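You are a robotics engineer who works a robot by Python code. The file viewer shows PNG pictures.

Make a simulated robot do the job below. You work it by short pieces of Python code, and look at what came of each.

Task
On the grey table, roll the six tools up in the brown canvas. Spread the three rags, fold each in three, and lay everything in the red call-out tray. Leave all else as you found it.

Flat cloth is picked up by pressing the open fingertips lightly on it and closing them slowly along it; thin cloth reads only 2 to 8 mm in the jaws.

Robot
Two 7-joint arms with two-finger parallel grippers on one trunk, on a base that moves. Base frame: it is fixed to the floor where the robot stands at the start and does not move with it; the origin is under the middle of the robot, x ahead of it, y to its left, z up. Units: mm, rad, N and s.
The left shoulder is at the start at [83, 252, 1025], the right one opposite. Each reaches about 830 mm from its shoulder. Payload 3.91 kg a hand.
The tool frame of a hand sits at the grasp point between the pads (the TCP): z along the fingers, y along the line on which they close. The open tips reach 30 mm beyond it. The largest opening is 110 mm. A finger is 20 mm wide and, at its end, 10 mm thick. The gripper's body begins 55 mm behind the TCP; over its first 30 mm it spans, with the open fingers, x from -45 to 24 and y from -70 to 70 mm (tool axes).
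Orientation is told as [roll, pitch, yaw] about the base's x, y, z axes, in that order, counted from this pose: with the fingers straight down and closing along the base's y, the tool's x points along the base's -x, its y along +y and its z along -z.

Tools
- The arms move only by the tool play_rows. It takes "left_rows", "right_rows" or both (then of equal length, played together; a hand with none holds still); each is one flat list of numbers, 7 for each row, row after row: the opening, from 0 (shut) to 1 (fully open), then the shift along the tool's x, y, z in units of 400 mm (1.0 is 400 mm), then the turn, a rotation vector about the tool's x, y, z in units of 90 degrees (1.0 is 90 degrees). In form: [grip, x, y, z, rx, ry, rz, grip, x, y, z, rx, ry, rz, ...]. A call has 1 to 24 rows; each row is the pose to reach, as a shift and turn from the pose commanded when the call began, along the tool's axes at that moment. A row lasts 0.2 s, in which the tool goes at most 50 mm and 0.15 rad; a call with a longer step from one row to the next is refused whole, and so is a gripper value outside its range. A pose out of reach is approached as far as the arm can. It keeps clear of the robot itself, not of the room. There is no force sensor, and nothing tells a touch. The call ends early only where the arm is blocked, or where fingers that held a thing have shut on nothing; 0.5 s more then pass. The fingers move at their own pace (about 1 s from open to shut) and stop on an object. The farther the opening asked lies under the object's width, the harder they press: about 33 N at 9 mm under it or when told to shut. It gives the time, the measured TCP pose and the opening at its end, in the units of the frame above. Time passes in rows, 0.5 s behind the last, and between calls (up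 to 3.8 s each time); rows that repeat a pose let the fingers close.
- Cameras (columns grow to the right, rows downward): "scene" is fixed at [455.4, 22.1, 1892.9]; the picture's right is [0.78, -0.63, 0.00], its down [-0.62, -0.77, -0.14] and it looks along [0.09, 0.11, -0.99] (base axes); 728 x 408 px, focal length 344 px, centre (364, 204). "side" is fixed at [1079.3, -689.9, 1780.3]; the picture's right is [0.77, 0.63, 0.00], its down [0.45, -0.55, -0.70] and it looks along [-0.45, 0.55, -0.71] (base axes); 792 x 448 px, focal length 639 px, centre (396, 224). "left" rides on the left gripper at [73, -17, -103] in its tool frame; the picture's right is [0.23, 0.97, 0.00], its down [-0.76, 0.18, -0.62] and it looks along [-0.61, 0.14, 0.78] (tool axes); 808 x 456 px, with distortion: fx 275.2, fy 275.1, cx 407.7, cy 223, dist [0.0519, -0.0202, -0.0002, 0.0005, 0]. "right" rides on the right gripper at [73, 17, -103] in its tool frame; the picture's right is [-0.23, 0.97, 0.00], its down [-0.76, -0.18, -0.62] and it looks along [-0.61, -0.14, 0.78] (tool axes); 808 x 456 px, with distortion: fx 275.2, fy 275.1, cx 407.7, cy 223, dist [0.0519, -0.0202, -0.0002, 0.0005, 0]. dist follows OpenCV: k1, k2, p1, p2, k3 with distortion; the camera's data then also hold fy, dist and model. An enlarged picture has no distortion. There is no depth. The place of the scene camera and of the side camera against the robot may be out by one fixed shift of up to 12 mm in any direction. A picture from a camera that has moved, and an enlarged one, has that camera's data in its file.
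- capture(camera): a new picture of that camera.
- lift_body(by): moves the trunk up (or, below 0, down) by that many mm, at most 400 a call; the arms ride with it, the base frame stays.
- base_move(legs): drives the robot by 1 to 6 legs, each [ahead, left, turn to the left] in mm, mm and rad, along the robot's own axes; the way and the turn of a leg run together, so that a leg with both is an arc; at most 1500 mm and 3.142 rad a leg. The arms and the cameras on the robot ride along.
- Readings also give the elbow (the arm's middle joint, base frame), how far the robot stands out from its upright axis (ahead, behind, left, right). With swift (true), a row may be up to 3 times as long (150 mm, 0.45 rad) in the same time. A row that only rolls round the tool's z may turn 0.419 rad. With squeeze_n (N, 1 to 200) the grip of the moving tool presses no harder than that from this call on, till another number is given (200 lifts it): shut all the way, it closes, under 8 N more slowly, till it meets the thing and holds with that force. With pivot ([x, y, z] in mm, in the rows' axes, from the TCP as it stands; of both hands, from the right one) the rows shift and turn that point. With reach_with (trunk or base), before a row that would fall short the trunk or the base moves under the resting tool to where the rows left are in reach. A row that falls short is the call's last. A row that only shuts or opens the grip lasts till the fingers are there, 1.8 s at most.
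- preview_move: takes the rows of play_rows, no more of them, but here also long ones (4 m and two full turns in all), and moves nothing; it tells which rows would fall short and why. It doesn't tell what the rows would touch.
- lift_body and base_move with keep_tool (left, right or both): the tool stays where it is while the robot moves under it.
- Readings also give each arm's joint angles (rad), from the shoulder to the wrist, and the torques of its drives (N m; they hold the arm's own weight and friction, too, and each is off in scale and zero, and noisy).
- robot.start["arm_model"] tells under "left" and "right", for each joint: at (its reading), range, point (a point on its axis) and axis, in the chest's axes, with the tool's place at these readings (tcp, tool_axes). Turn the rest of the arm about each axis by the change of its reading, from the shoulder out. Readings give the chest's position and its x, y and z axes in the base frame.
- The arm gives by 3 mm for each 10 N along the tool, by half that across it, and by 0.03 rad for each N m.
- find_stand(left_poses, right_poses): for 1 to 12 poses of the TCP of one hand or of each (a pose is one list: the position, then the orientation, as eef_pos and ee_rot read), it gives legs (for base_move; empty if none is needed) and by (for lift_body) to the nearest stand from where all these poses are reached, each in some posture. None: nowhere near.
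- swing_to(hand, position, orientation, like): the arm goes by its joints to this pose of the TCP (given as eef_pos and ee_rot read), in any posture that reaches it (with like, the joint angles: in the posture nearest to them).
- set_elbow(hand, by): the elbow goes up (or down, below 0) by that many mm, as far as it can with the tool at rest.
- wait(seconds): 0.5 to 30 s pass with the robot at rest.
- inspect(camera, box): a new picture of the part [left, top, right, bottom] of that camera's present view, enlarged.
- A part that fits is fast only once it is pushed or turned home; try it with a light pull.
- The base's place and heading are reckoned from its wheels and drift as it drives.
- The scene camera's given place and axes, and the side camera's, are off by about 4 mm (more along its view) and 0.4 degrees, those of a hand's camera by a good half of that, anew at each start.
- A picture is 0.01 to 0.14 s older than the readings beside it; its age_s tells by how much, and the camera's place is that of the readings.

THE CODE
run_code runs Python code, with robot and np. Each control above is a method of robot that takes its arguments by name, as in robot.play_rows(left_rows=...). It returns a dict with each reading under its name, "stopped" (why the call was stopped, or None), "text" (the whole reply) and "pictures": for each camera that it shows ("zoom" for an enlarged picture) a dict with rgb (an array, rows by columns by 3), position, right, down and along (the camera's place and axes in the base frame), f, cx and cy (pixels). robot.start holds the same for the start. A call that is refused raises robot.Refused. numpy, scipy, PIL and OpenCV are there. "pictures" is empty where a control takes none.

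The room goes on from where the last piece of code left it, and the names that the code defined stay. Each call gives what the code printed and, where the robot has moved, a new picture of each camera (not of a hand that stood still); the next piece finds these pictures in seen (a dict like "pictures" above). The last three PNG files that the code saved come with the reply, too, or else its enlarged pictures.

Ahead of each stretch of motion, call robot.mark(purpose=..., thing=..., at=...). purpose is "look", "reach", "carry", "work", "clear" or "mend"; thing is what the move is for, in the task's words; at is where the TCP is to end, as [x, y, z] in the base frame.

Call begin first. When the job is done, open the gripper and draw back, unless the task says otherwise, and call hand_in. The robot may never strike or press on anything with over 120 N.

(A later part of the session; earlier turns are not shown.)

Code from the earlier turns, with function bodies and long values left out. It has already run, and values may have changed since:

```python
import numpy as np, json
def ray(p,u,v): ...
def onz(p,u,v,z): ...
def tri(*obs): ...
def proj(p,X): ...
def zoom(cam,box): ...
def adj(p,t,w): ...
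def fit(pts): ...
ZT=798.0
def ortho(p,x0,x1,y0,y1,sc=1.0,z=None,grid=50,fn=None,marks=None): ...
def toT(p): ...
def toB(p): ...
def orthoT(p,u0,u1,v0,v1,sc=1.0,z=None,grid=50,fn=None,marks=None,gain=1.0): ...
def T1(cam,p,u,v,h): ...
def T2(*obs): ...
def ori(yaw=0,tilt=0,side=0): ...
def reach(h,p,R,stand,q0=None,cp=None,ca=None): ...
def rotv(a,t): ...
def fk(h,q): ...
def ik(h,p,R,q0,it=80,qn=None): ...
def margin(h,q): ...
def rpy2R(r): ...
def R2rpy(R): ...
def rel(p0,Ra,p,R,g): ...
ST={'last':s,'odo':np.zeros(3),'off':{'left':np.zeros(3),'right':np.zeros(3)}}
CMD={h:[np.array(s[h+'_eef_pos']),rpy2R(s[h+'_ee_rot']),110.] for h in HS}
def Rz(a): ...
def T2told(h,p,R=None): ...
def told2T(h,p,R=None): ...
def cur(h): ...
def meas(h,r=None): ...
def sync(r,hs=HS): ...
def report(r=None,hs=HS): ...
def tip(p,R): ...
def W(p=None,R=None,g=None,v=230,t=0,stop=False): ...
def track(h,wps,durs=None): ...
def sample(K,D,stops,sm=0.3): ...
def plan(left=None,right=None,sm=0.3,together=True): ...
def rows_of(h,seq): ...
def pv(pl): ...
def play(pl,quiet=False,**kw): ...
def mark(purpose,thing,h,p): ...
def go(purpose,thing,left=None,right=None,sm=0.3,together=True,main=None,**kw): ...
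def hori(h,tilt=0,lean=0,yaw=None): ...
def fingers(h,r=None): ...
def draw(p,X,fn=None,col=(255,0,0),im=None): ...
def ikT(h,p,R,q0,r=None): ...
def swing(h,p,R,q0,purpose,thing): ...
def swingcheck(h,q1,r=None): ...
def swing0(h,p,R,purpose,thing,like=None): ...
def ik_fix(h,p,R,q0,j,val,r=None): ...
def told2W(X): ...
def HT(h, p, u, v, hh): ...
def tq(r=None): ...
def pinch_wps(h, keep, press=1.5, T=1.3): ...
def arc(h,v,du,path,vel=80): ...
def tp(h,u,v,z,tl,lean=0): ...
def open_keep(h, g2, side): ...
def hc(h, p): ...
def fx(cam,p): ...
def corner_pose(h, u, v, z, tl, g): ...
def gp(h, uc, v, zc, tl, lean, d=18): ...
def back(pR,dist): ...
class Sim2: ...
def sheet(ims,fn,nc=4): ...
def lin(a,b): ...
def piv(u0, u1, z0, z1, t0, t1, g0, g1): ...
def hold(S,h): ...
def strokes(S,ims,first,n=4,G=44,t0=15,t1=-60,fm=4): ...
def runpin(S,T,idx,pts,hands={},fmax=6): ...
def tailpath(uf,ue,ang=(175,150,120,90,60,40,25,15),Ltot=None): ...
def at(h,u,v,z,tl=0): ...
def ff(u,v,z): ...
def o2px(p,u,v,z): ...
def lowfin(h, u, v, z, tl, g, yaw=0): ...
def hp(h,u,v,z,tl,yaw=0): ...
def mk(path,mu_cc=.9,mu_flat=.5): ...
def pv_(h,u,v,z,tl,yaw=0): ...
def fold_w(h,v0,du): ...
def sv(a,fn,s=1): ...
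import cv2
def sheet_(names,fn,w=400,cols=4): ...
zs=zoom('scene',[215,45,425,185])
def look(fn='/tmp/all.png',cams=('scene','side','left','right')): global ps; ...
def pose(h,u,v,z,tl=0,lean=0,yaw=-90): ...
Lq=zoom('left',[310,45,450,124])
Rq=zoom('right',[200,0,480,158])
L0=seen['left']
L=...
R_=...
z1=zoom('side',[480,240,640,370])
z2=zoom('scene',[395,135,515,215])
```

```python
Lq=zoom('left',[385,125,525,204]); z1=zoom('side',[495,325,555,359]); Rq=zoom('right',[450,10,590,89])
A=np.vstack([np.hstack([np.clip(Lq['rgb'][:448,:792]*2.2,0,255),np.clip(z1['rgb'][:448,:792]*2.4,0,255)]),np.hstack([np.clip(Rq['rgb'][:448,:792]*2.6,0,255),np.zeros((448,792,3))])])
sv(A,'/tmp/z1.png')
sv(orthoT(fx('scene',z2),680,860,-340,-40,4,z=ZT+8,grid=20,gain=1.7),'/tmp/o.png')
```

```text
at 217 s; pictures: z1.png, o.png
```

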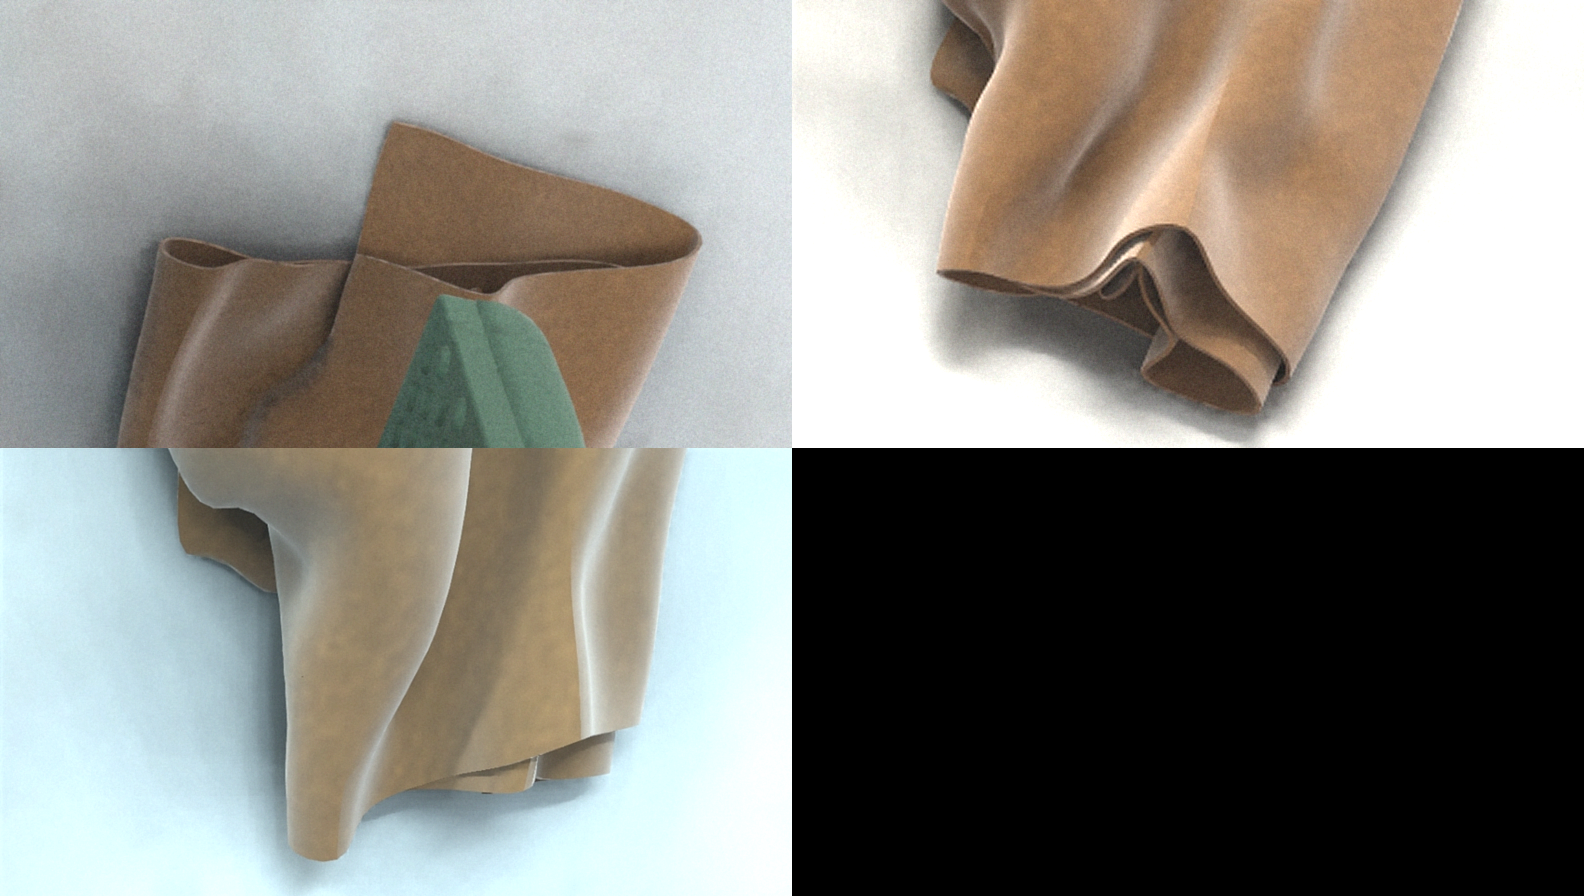

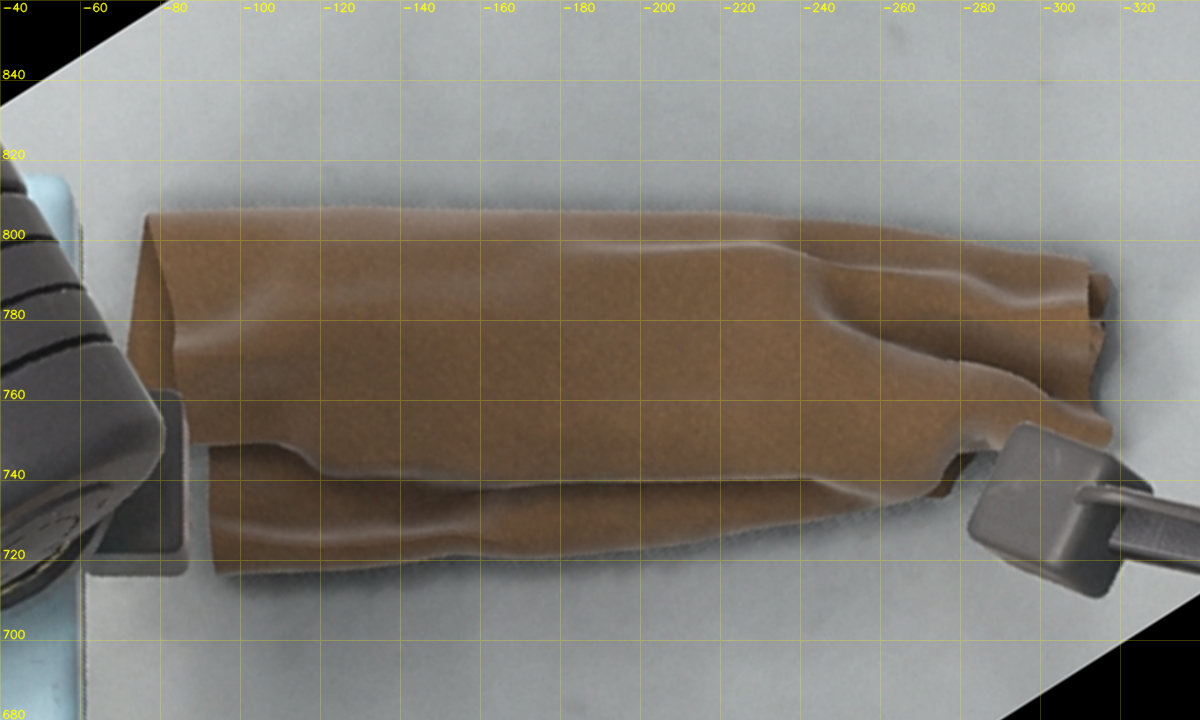

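```python
print([T1('scene',zs,x/2,y/2,1).round() for x,y in [(710,487),(690,600),(600,481)]])
go('reach','blue rag',left=[W(*pose('left',676,140,105,0,0,-45),g=30),W(*pose('left',668,240,75,0,0,-19),g=28)],squeeze_n=30)
Lq=zoom('left',[150,0,700,310]); sv(np.clip(Lq['rgb']*1.6,0,255),'/tmp/z2.png',1.4)
z1=zoom('side',[440,95,640,235]); sv(np.clip(z1['rgb']*1.3,0,255),'/tmp/z1.png',1.4)
```

```text
[array([691., 230., 799.]), array([630., 203., 799.]), array([661., 285., 799.])]
t=219.4 left at [667.9 240.7 902.5] err [-0.1  0.7 -0.5] rot 0.007 grip 27.6 q [ 2.22  0.99 -1.44  1.47  1.58 -1.73  0.14] (0.27, 6) elb [ 384.  353. 1041.]
at 219 s; pictures: scene, left, side, z2.png, z1.png
```

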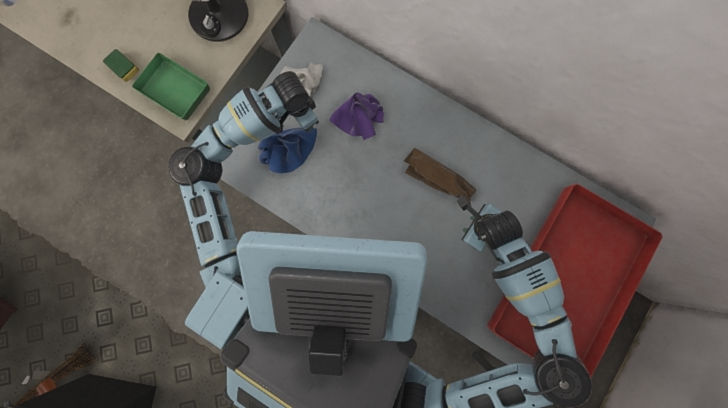

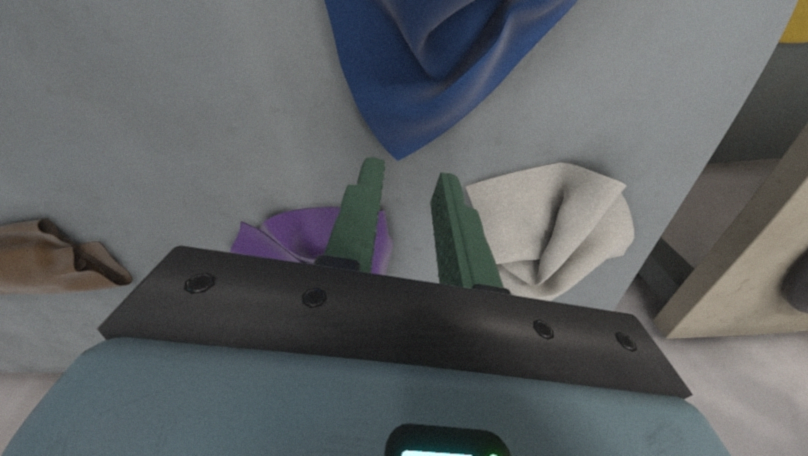

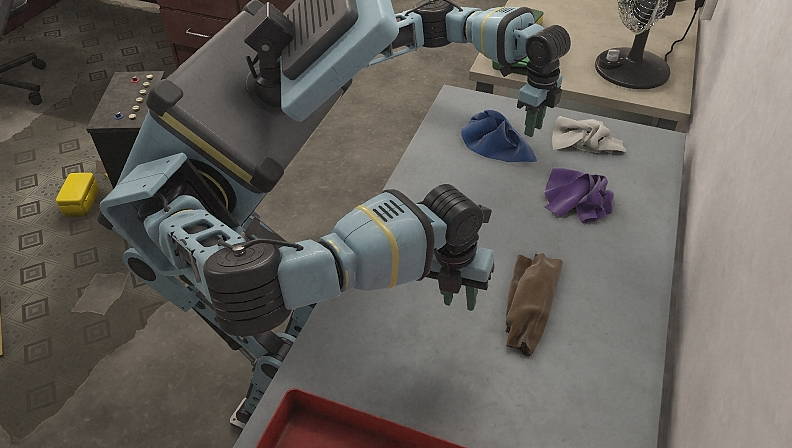

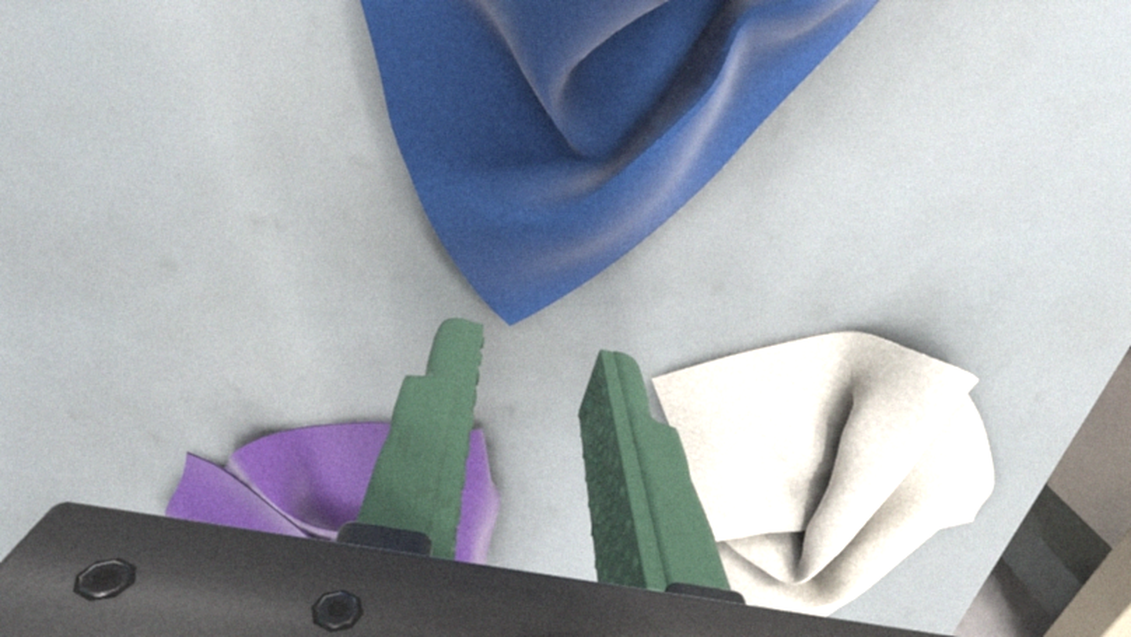

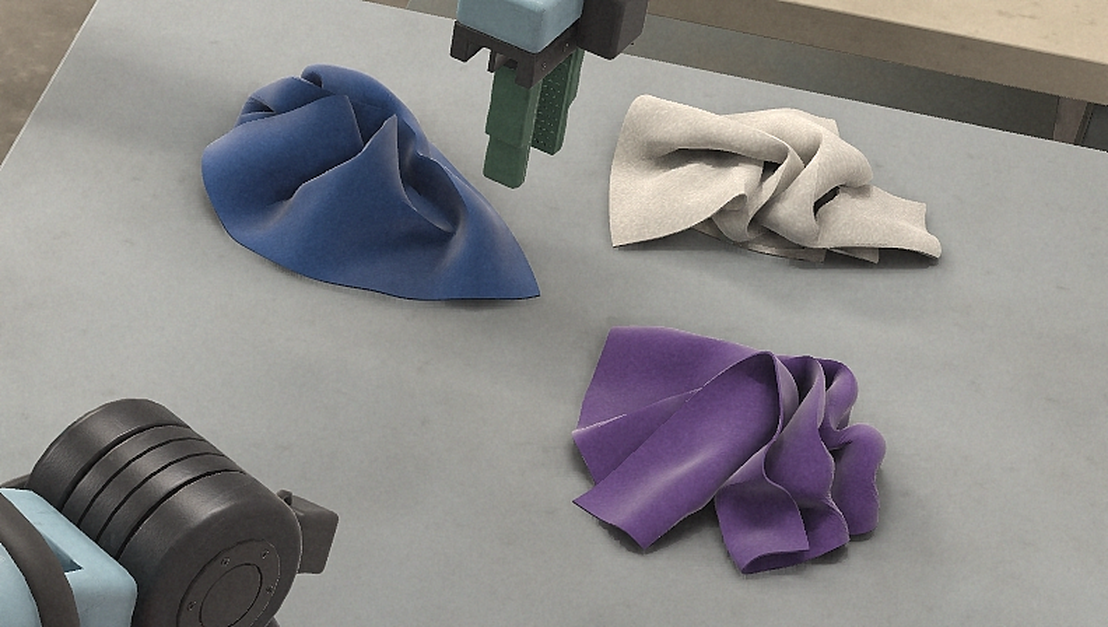

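```python
L0=seen['left']
print('B1',HT('left',L0,398,160,1).round())
o1=orthoT(fx('left',L0),580,780,150,350,3,z=ZT+1,grid=20,gain=1.6)
zr=zoom('left',[20,205,155,300]); zw=zoom('left',[450,150,650,310]); zb=zoom('scene',[248,112,328,182])
sv(np.hstack([o1,cv2.resize(np.clip(zr['rgb']*2.0,0,255).astype(np.uint8),(1065,600))]),'/tmp/o.png')
sv(np.vstack([zw['rgb'][:408,:728]*1,np.clip(zb['rgb']*1.6,0,255)]),'/tmp/z1.png',1.3)
```

```text
B1 [692. 229. 799.]
at 219 s; pictures: o.png, z1.png
```

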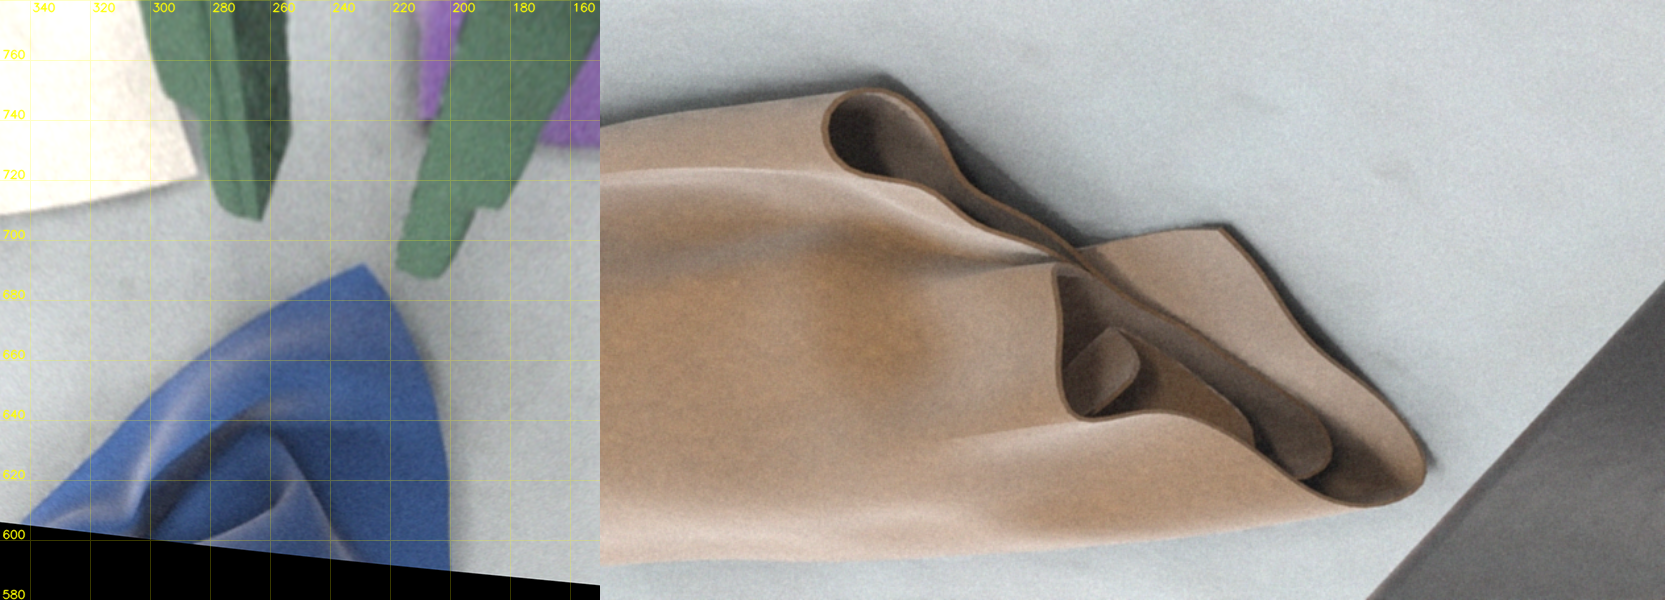

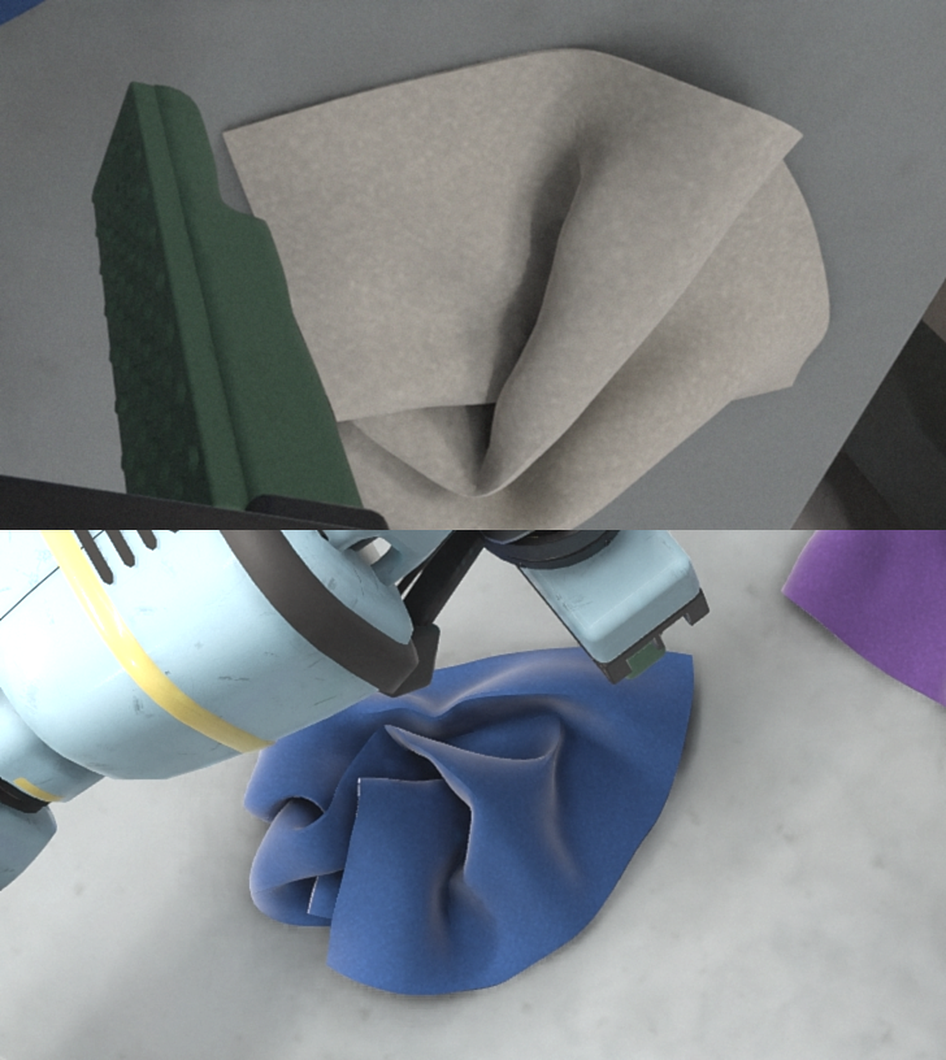

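```python
a=pose('left',669,236.5,14,0,0,-18); b=pose('left',669,236.5,-1.0,0,0,-18)
go('reach','corner of the blue rag',left=[W(*a,g=27,v=150),W(*b,v=50,stop=True),W(b[0]+[0,0,-1.5],g=0,t=1.2,stop=True)],squeeze_n=30)
def chk(h,P,q0=None):
    q0=np.array(ST['last'][h+'_joint angles']) if q0 is None else q0
    r=ST['last']; cp=np.array(r['chest position']); ca=np.array(r['chest axes']).T
    p,Q=T2told(h,*P); q,ep,er,pts=ik(h,ca.T@(p-cp),ca.T@Q,q0)
    return q,f"q {q.round(2)} m {margin(h,q)} err {ep:.0f} {er:.2f} elb {told2T(h,ca@pts[3]+cp).round()} wr {(P[0]-190*P[1][:,2]).round()}"
for args in [(640,-70,390,-10,30,0),(640,-70,390,-25,30,10),(640,-70,390,-35,20,10),(620,-70,390,-10,45,10),(690,-100,285,-25,0,30),(690,-100,285,-10,15,30),(430,-100,10,20,0,30),(430,-100,10,0,0,30)]:
    print(args,chk('left',pose('left',*args))[1])
Lq=zoom('left',[300,90,520,214]); sv(np.clip(Lq['rgb']*1.9,0,255),'/tmp/z2.png',1.0)
```

```text
t=223.5 left at [668.9 236.3 829.3] err [-0.1 -0.2  3.8] rot 0.005 grip 0.0 q [ 2.07  0.99 -1.46  1.48  1.52 -1.6   0.17] (0.41, 6) elb [ 384.  353. 1012.]
(640, -70, 390, -10, 30, 0) q [ 2.62  0.46 -1.15  1.25  1.99 -1.73  0.99] m (0.27, 6) err 0 0.00 elb [ 452.  215. 1174.] wr [ 607.   40. 1376.]
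(640, -70, 390, -25, 30, 10) q [ 2.56  0.54 -1.07  1.51  1.81 -1.61  1.18] m (0.4, 6) err 0 0.00 elb [ 446.  242. 1157.] wr [ 559.   40. 1361.]
(640, -70, 390, -35, 20, 10) q [ 2.61  0.53 -1.11  1.63  1.62 -1.64  1.25] m (0.36, 1) err 0 0.00 elb [ 443.  237. 1169.] wr [ 521.    5. 1357.]
(620, -70, 390, -10, 45, 10) q [ 2.46  0.59 -1.    1.45  2.07 -1.55  1.21] m (0.45, 6) err 0 0.00 elb [ 449.  257. 1128.] wr [ 593.   86. 1341.]
(690, -100, 285, -25, 0, 30) q [ 2.62  0.29 -1.43  1.42  1.56 -1.71  1.64] m (0.29, 6) err 0 0.00 elb [ 470.  160. 1175.] wr [ 597. -100. 1282.]
(690, -100, 285, -10, 15, 30) q [ 2.55  0.32 -1.35  1.22  1.83 -1.69  1.48] m (0.32, 6) err 0 0.00 elb [ 476.  170. 1157.] wr [ 653.  -43. 1292.]
(430, -100, 10, 20, 0, 30) q [ 2.16  0.44 -1.61  2.07  1.9  -1.52  2.13] m (0.44, 4) err 0 0.00 elb [ 491.  208. 1025.] wr [ 505. -100. 1015.]
(430, -100, 10, 0, 0, 30) q [ 2.21  0.42 -1.61  2.31  1.58 -1.53  2.4 ] m (0.21, 4) err 0 0.00 elb [ 493.  202. 1040.] wr [ 430. -100. 1028.]
at 224 s; pictures: scene, left, side, z2.png
```

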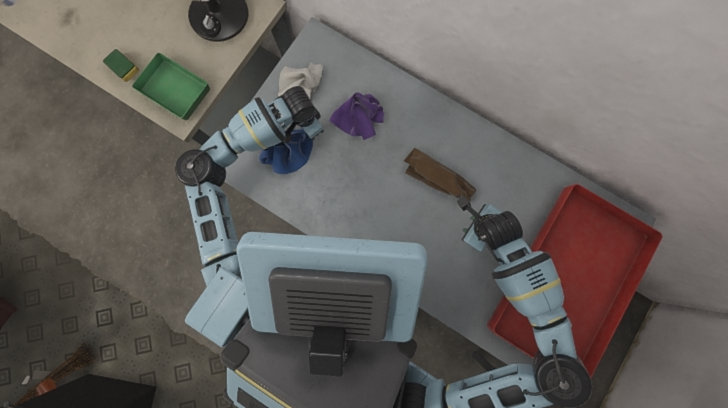

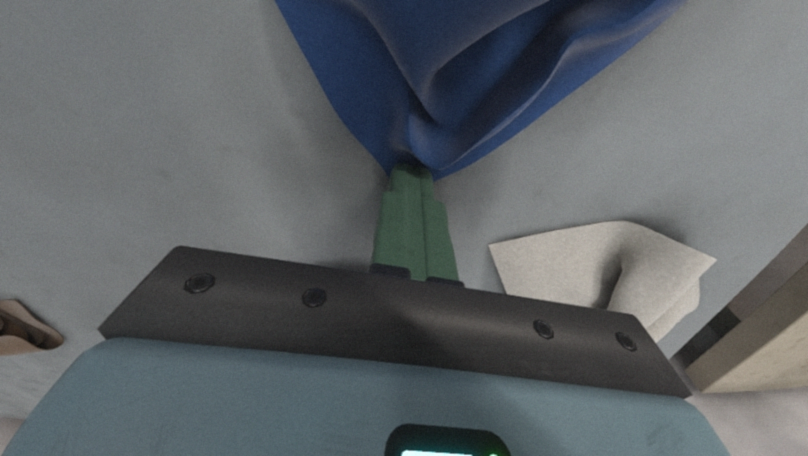

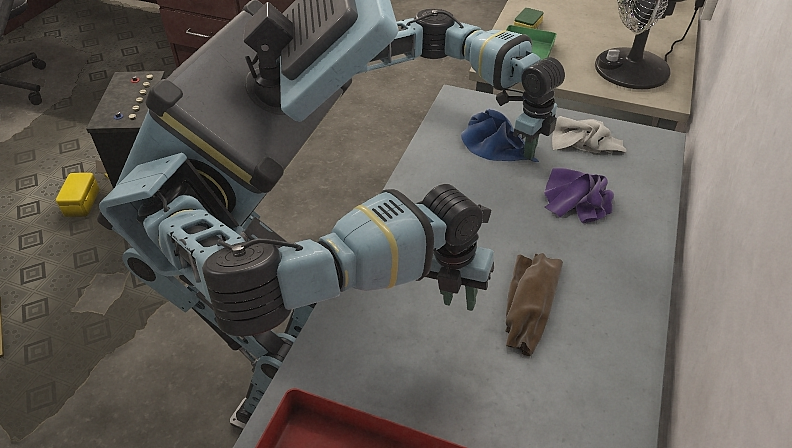

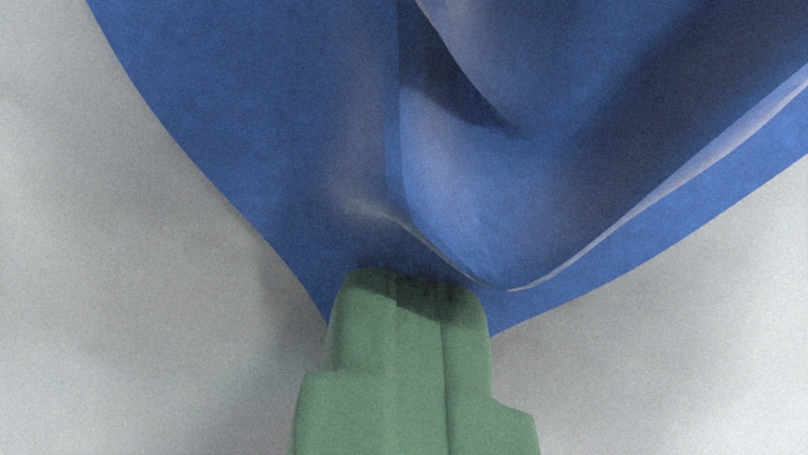

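```python
go('mend','corner of the blue rag',left=[W(*pose('left',668,236,14,0,0,-22),g=0,t=0.3),W(*pose('left',660,226,24,0,0,-64),g=40)],squeeze_n=30)
Lp=robot.capture(camera='left')['pictures']['left']
sv(orthoT(fx('left',Lp),590,730,170,310,5,z=ZT+1,grid=10,gain=1.7),'/tmp/o.png')
```

```text
t=225.6 left at [659.4 226.1 850.9] err [-0.6  0.1 -1.1] rot 0.008 grip 40.5 q [ 2.13  1.   -1.48  1.55  1.56 -1.63 -0.58] (0.38, 6) elb [ 379.  357. 1023.]
at 226 s; pictures: scene, left, side, o.png
```

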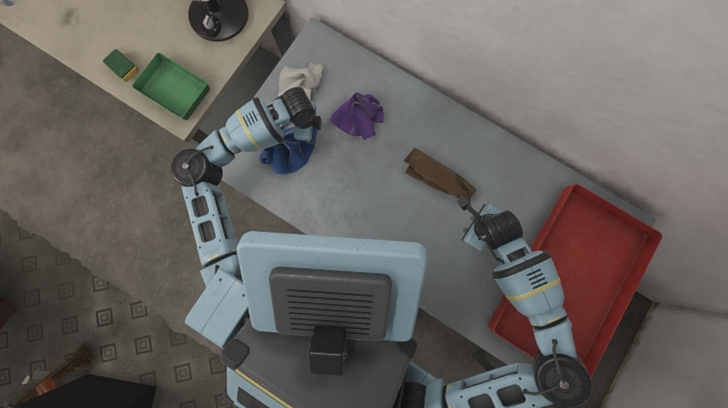

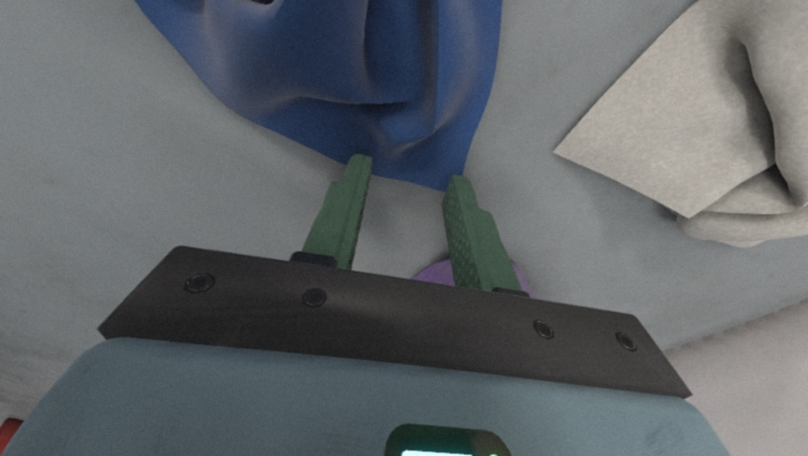

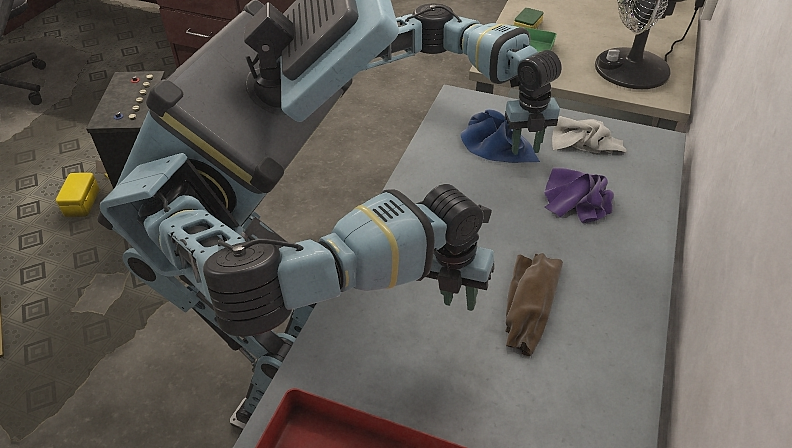

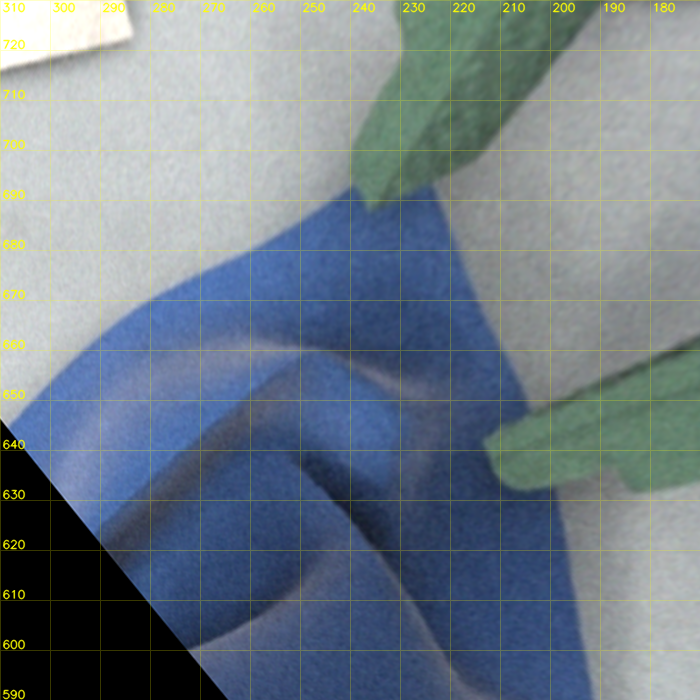

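```python
a=pose('left',665,224,10,0,0,-66); b=pose('left',665,224,-1.5,0,0,-66)
go('mend','corner of the blue rag',left=[W(*a,g=40,v=100),W(*b,v=50,stop=True),W(b[0]+[0,0,-1.5],g=0,t=1.4,stop=True)],squeeze_n=30)
Lq=zoom('left',[300,90,520,214]); sv(np.clip(Lq['rgb']*1.9,0,255),'/tmp/z2.png',1.0)
```

```text
t=234.2 left at [665.  223.2 829.2] err [ 0.  -0.8  4.2] rot 0.007 grip 8.7 q [ 2.09  0.99 -1.48  1.52  1.53 -1.59 -0.63] (0.42, 6) elb [ 384.  353. 1014.]
at 234 s; pictures: scene, left, side, z2.png
```

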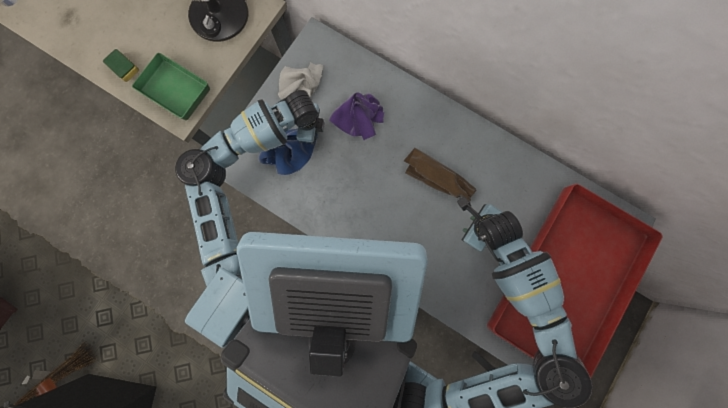

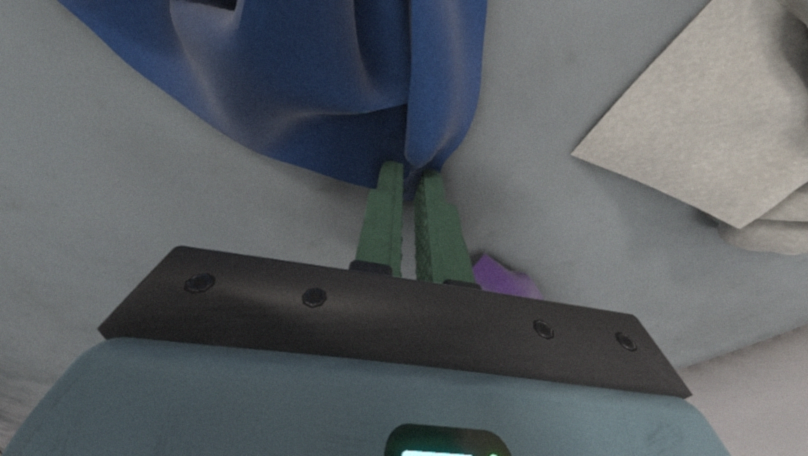

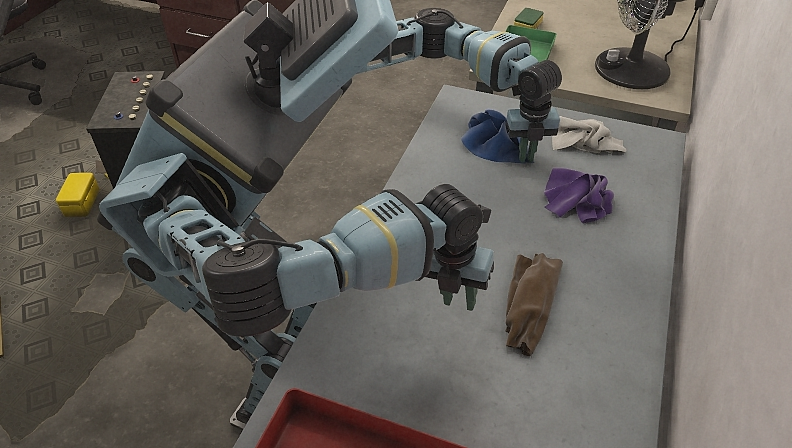

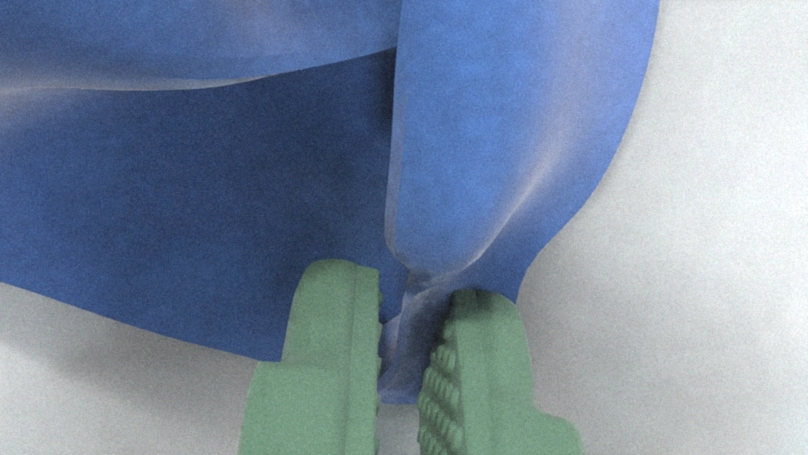

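```python
p,R,_=cur('left')
HL=pose('left',630,-50,385,-5,32,-5)
print(chk('left',HL)[1]); HR=pose('right',600,-270,150,-8,50,-90); print(chk('right',HR)[1])
L=[W(p+[0,0,6],t=0.5),W(*pose('left',640,225,170,0,5,-52),v=200),W(*pose('left',630,150,330,-3,18,-30),v=230),W(*HL,v=200)]
R_=[W(t=0.2),W(t=0.2),W(*pose('right',635,-305,130,-7,24,-90),g=40),W(*HR,g=50)]
go('carry','blue rag, to spread it',L,R_,squeeze_n=30)
```

```text
q [ 2.61  0.51 -1.17  1.25  2.09 -1.75  0.91] m (0.26, 6) err 0 0.00 elb [ 446.  231. 1169.] wr [ 614.   67. 1369.]
q [ 2.29  1.   -1.52  1.99 -1.01  0.9  -0.75] m (0.52, 4) err 0 0.00 elb [ 395. -682. 1051.] wr [ 580. -439. 1088.]
t=238.1 left at [ 628.2  -32.5 1209.2] err [0.4 1.6 0.9] rot 0.010 grip 2.9 q [ 2.7   0.54 -1.33  1.25  2.2  -1.67  0.86] (0.27, 1) elb [ 432.  239. 1186.]
t=238.1 right at [ 597.6 -293.8  967.1] err [ 0.3 -0.8  0. ] rot 0.005 grip 49.6 q [ 2.41  1.   -1.66  2.   -0.94  0.84 -0.8 ] (0.52, 4) elb [ 392. -683. 1069.]
at 238 s; pictures: scene, right, left, side
```

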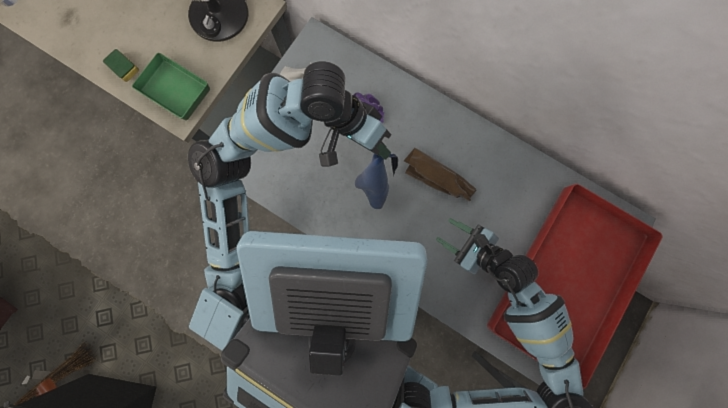

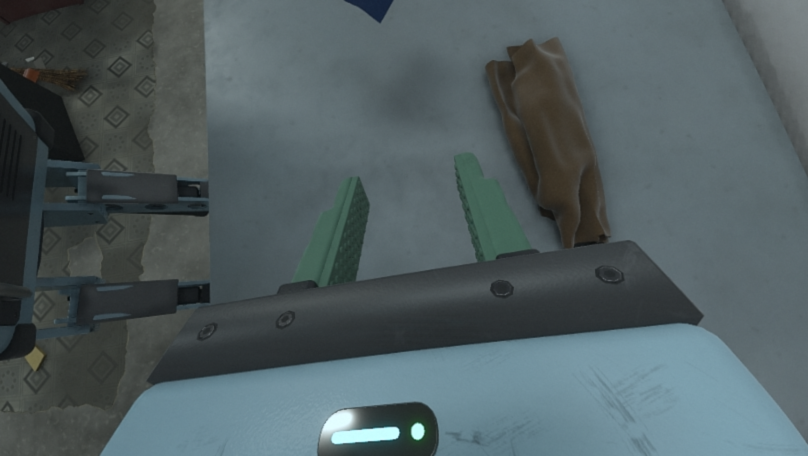

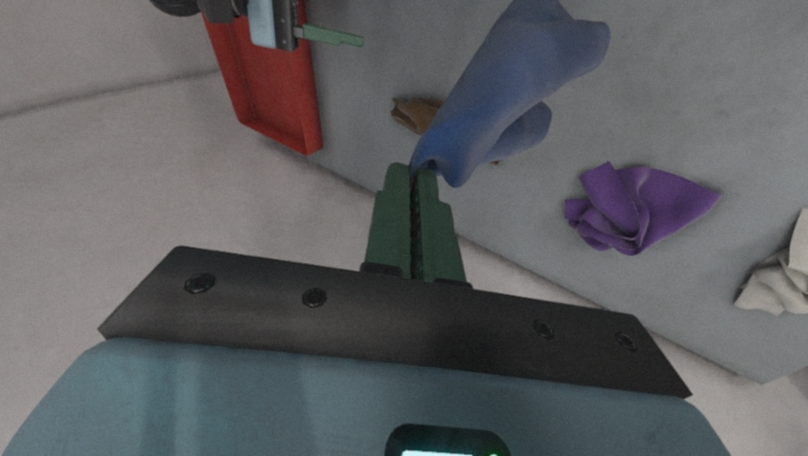

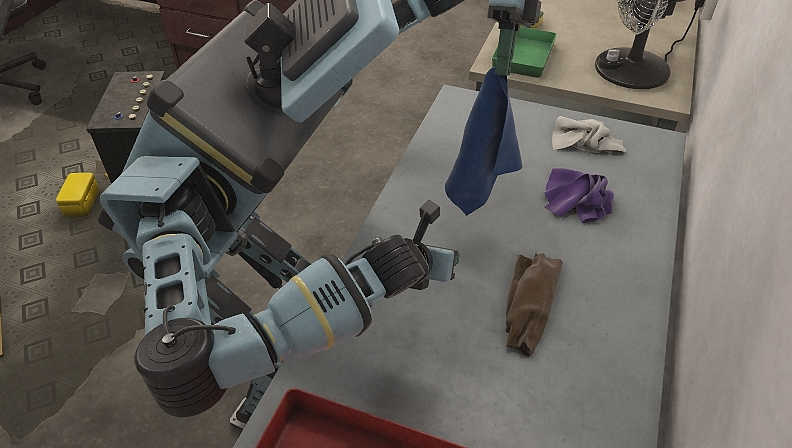

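```python
z1=zoom('side',[350,55,630,225]); z2=zoom('scene',[320,135,440,220]); z3=zoom('left',[350,0,690,195])
sv(np.clip(z1['rgb']*1.9,0,255),'/tmp/z1.png',1.6); sv(np.clip(z2['rgb']*1.6,0,255),'/tmp/z2.png',1.4); sv(np.clip(z3['rgb']*1.7,0,255),'/tmp/z3.png',1.3)
```

```text
at 242 s; pictures: z1.png, z2.png, z3.png
```

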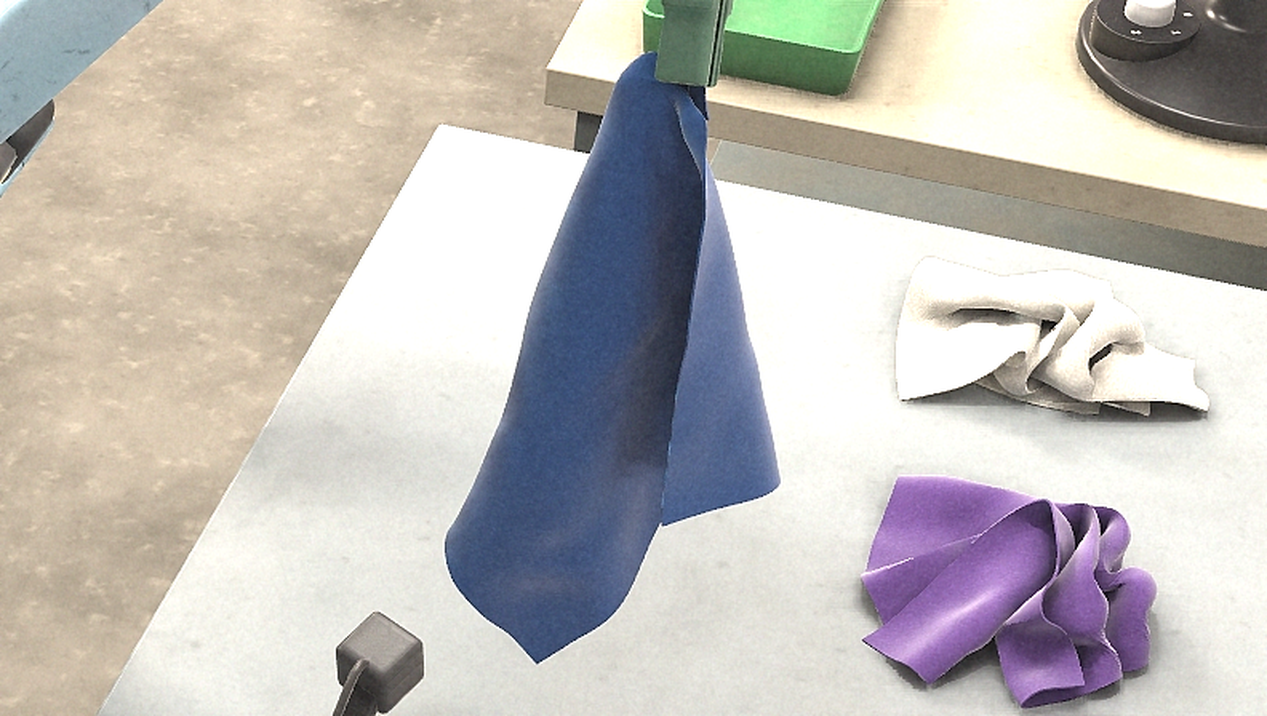

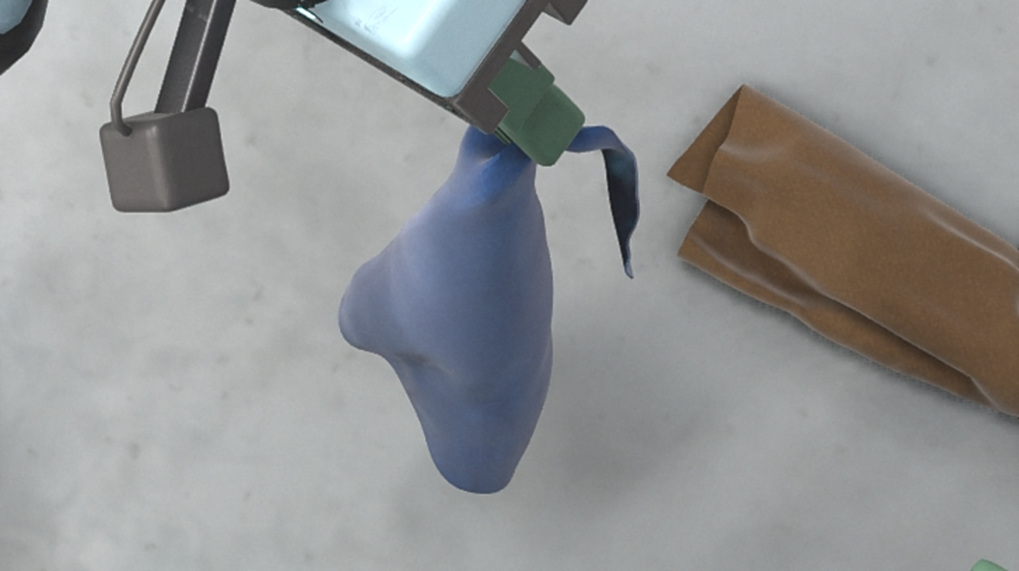

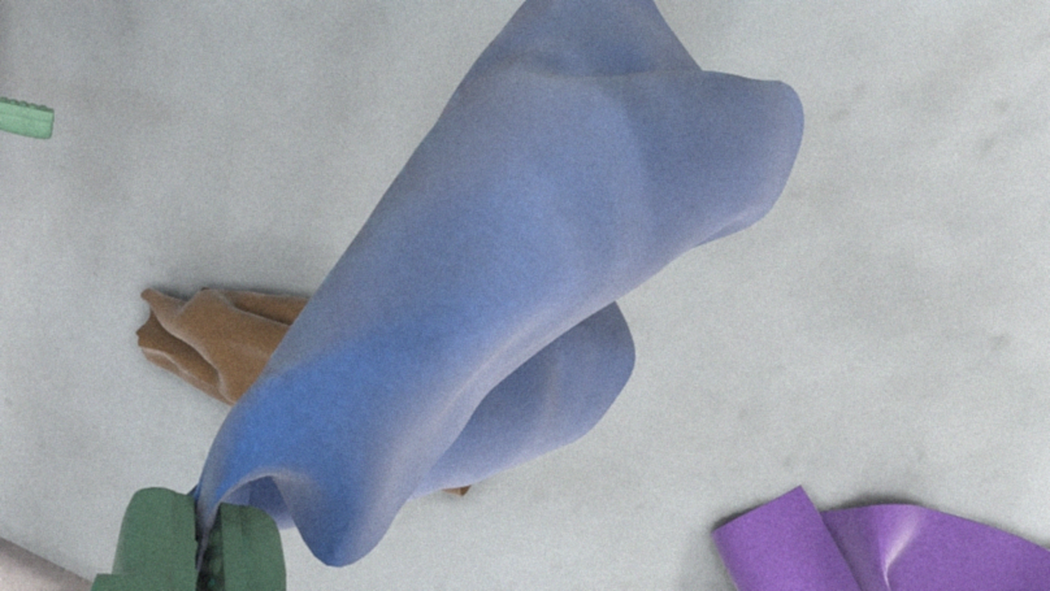

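```python
def S(p,x,y,s): return (p,x/s,y/s)
def tr2(a,b): 
    X,e=T2(a,b); return (X-[0,0,ZT]).round(),np.round(e,1)
print('C',tr2(('side',z1,663/1.6,525/1.6),('scene',z2,631/1.4,276/1.4)))
print('fold',tr2(('side',z1,779/1.6,485/1.6),('scene',z2,608/1.4,128/1.4)),tr2(('side',z1,779/1.6,485/1.6),('scene',z2,634/1.4,160/1.4)))
print('fold-left',tr2(('side',z1,779/1.6,485/1.6),('left',z3,635/1.3,355/1.3)))
Rp=robot.capture(camera='right')['pictures']['right']
print('low',tr2(('side',z1,538/1.6,663/1.6),('right',Rp,381,23)))
print('nearfold',tr2(('side',z1,446/1.6,548/1.6),('scene',z2,475/1.4,492/1.4)))
print('leftfold',tr2(('left',z3,800/1.3,100/1.3),('scene',z2,340/1.4,320/1.4)))
# rays: where the side picture's edge points lie at several heights
for x,y in [(675,100),(700,170),(705,220),(685,370),(663,525),(779,485)]:
    print((x,y),[T1('side',z1,x/1.6,y/1.6,h)[:2].round() for h in (100,130,160,200,260,330,370)])
for x,y in [(631,276),(637,200),(630,150),(600,127),(570,148),(606,155)]:
    print((x,y),[T1('scene',z2,x/1.4,y/1.4,h)[:2].round() for h in (100,130,160,200,260,330,370)])
sv(np.clip(zoom('right',[290,0,470,101])['rgb']*2.2,0,255),'/tmp/z3.png')
```

```text
C (array([652., -88., 190.]), array([0.2, 0.2]))
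fold (array([696., -49., 196.]), array([1., 1.])) (array([693., -63., 205.]), array([4.1, 4.1]))
fold-left (array([673.,  -3., 148.]), array([17.8, 17.8]))
low (array([599., -67.,  62.]), array([4.2, 4.2]))
nearfold (array([551., -79., 138.]), array([0., 0.]))
leftfold (array([576.,   4., 171.]), array([1.9, 1.9]))
(675, 100) [array([548., 393.]), array([556., 346.]), array([565., 298.]), array([576., 235.]), array([593., 140.]), array([612.,  29.]), array([624., -35.])]
(700, 170) [array([579., 326.]), array([587., 281.]), array([594., 236.]), array([604., 175.]), array([619.,  85.]), array([636., -21.]), array([645., -81.])]
(705, 220) [array([594., 279.]), array([601., 235.]), array([608., 191.]), array([617., 133.]), array([630.,  46.]), array([646., -56.]), array([ 655., -114.])]
(685, 370) [array([616., 141.]), array([622., 103.]), array([628.,  64.]), array([636.,  12.]), array([649., -66.]), array([ 663., -157.]), array([ 671., -209.])]
(663, 525) [array([636.,  17.]), array([641., -18.]), array([647., -53.]), array([654., -99.]), array([ 665., -168.]), array([ 677., -249.]), array([ 684., -295.])]
(779, 485) [array([683.,  67.]), array([687.,  30.]), array([690.,  -6.]), array([695., -55.]), array([ 703., -127.]), array([ 712., -212.]), array([ 717., -261.])]
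(631, 276) [array([674., -84.]), array([666., -85.]), array([659., -87.]), array([649., -88.]), array([635., -90.]), array([618., -93.]), array([608., -95.])]
(637, 200) [array([704., -69.]), array([696., -70.]), array([688., -72.]), array([677., -74.]), array([660., -77.]), array([641., -81.]), array([630., -83.])]
(630, 150) [array([722., -54.]), array([713., -56.]), array([704., -58.]), array([693., -61.]), array([675., -65.]), array([655., -70.]), array([643., -73.])]
(600, 127) [array([724., -38.]), array([715., -40.]), array([706., -43.]), array([694., -46.]), array([677., -51.]), array([656., -57.]), array([644., -61.])]
(570, 148) [array([709., -31.]), array([700., -34.]), array([692., -37.]), array([681., -40.]), array([664., -46.]), array([644., -52.]), array([633., -56.])]
(606, 155) [array([714., -46.]), array([706., -49.]), array([697., -51.]), array([686., -54.]), array([669., -59.]), array([649., -64.]), array([637., -67.])]
at 243 s; pictures: z3.png
```

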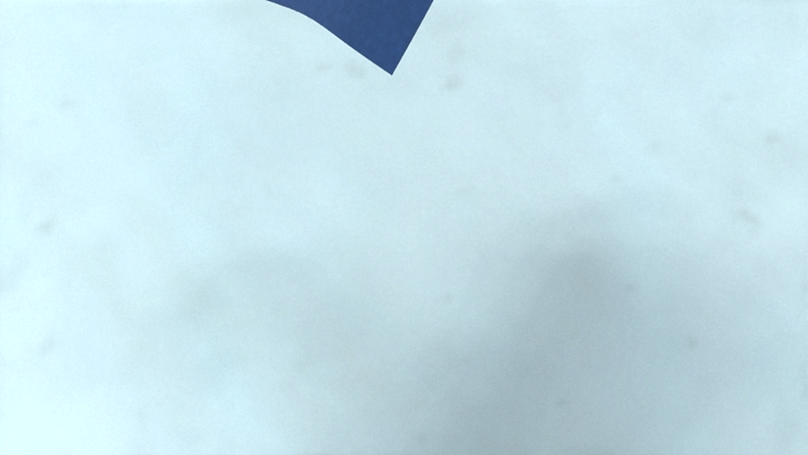

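```python
def Raz(a,p,roll=0):
    a,p=np.radians([a,p]); z=np.array([np.cos(p)*np.cos(a),np.cos(p)*np.sin(a),-np.sin(p)]); x=np.array([np.sin(p)*np.cos(a),np.sin(p)*np.sin(a),np.cos(p)])
    return np.c_[x,np.cross(z,x),z]@Rz(np.radians(roll))
print(T1('scene',z2,552/1.4,330/1.4,190).round(),T1('scene',z2,530/1.4,440/1.4,150).round())
Rg=Raz(44,22); G=np.array([662.5,-78.2,ZT+205]); tp=G+12*Rg[:,2]
pre=tip(tp-62*Rg[:,2],Rg); print(chk('right',(pre,Rg))[1]); print(chk('right',(tip(tp,Rg),Rg))[1])
go('reach','second corner of the blue rag',right=[W(pre,Rg,g=36,v=170)],squeeze_n=30)
Rq=zoom('right',[230,0,590,203]); z1=zoom('side',[400,55,600,225]); z2=zoom('scene',[340,140,440,220])
sv(np.clip(z1['rgb']*1.7,0,255),'/tmp/z1.png',1.4); sv(np.clip(z2['rgb']*1.6,0,255),'/tmp/z2.png',1.4); sv(np.clip(Rq['rgb']*2.0,0,255),'/tmp/z3.png',1.3)
```

```text
[616. -73. 988.] [580. -87. 948.]
q [ 2.35  0.53 -1.48  2.18 -2.4   0.99  1.23] m (0.33, 4) err 0 0.00 elb [ 487. -560. 1080.] wr [ 482. -252. 1104.]
q [ 2.29  0.4  -1.51  1.99 -2.47  0.93  1.19] m (0.39, 5) err 0 0.00 elb [ 505. -520. 1062.] wr [ 524. -212. 1081.]
t=245.1 right at [ 609.  -130.8 1033. ] err [-0.1 -1.1  0. ] rot 0.007 grip 35.5 q [ 2.44  0.54 -1.58  2.18 -2.4   0.93  1.3 ] (0.33, 4) elb [ 480. -562. 1104.]
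at 245 s; pictures: scene, right, side, z1.png, z2.png, z3.png
```

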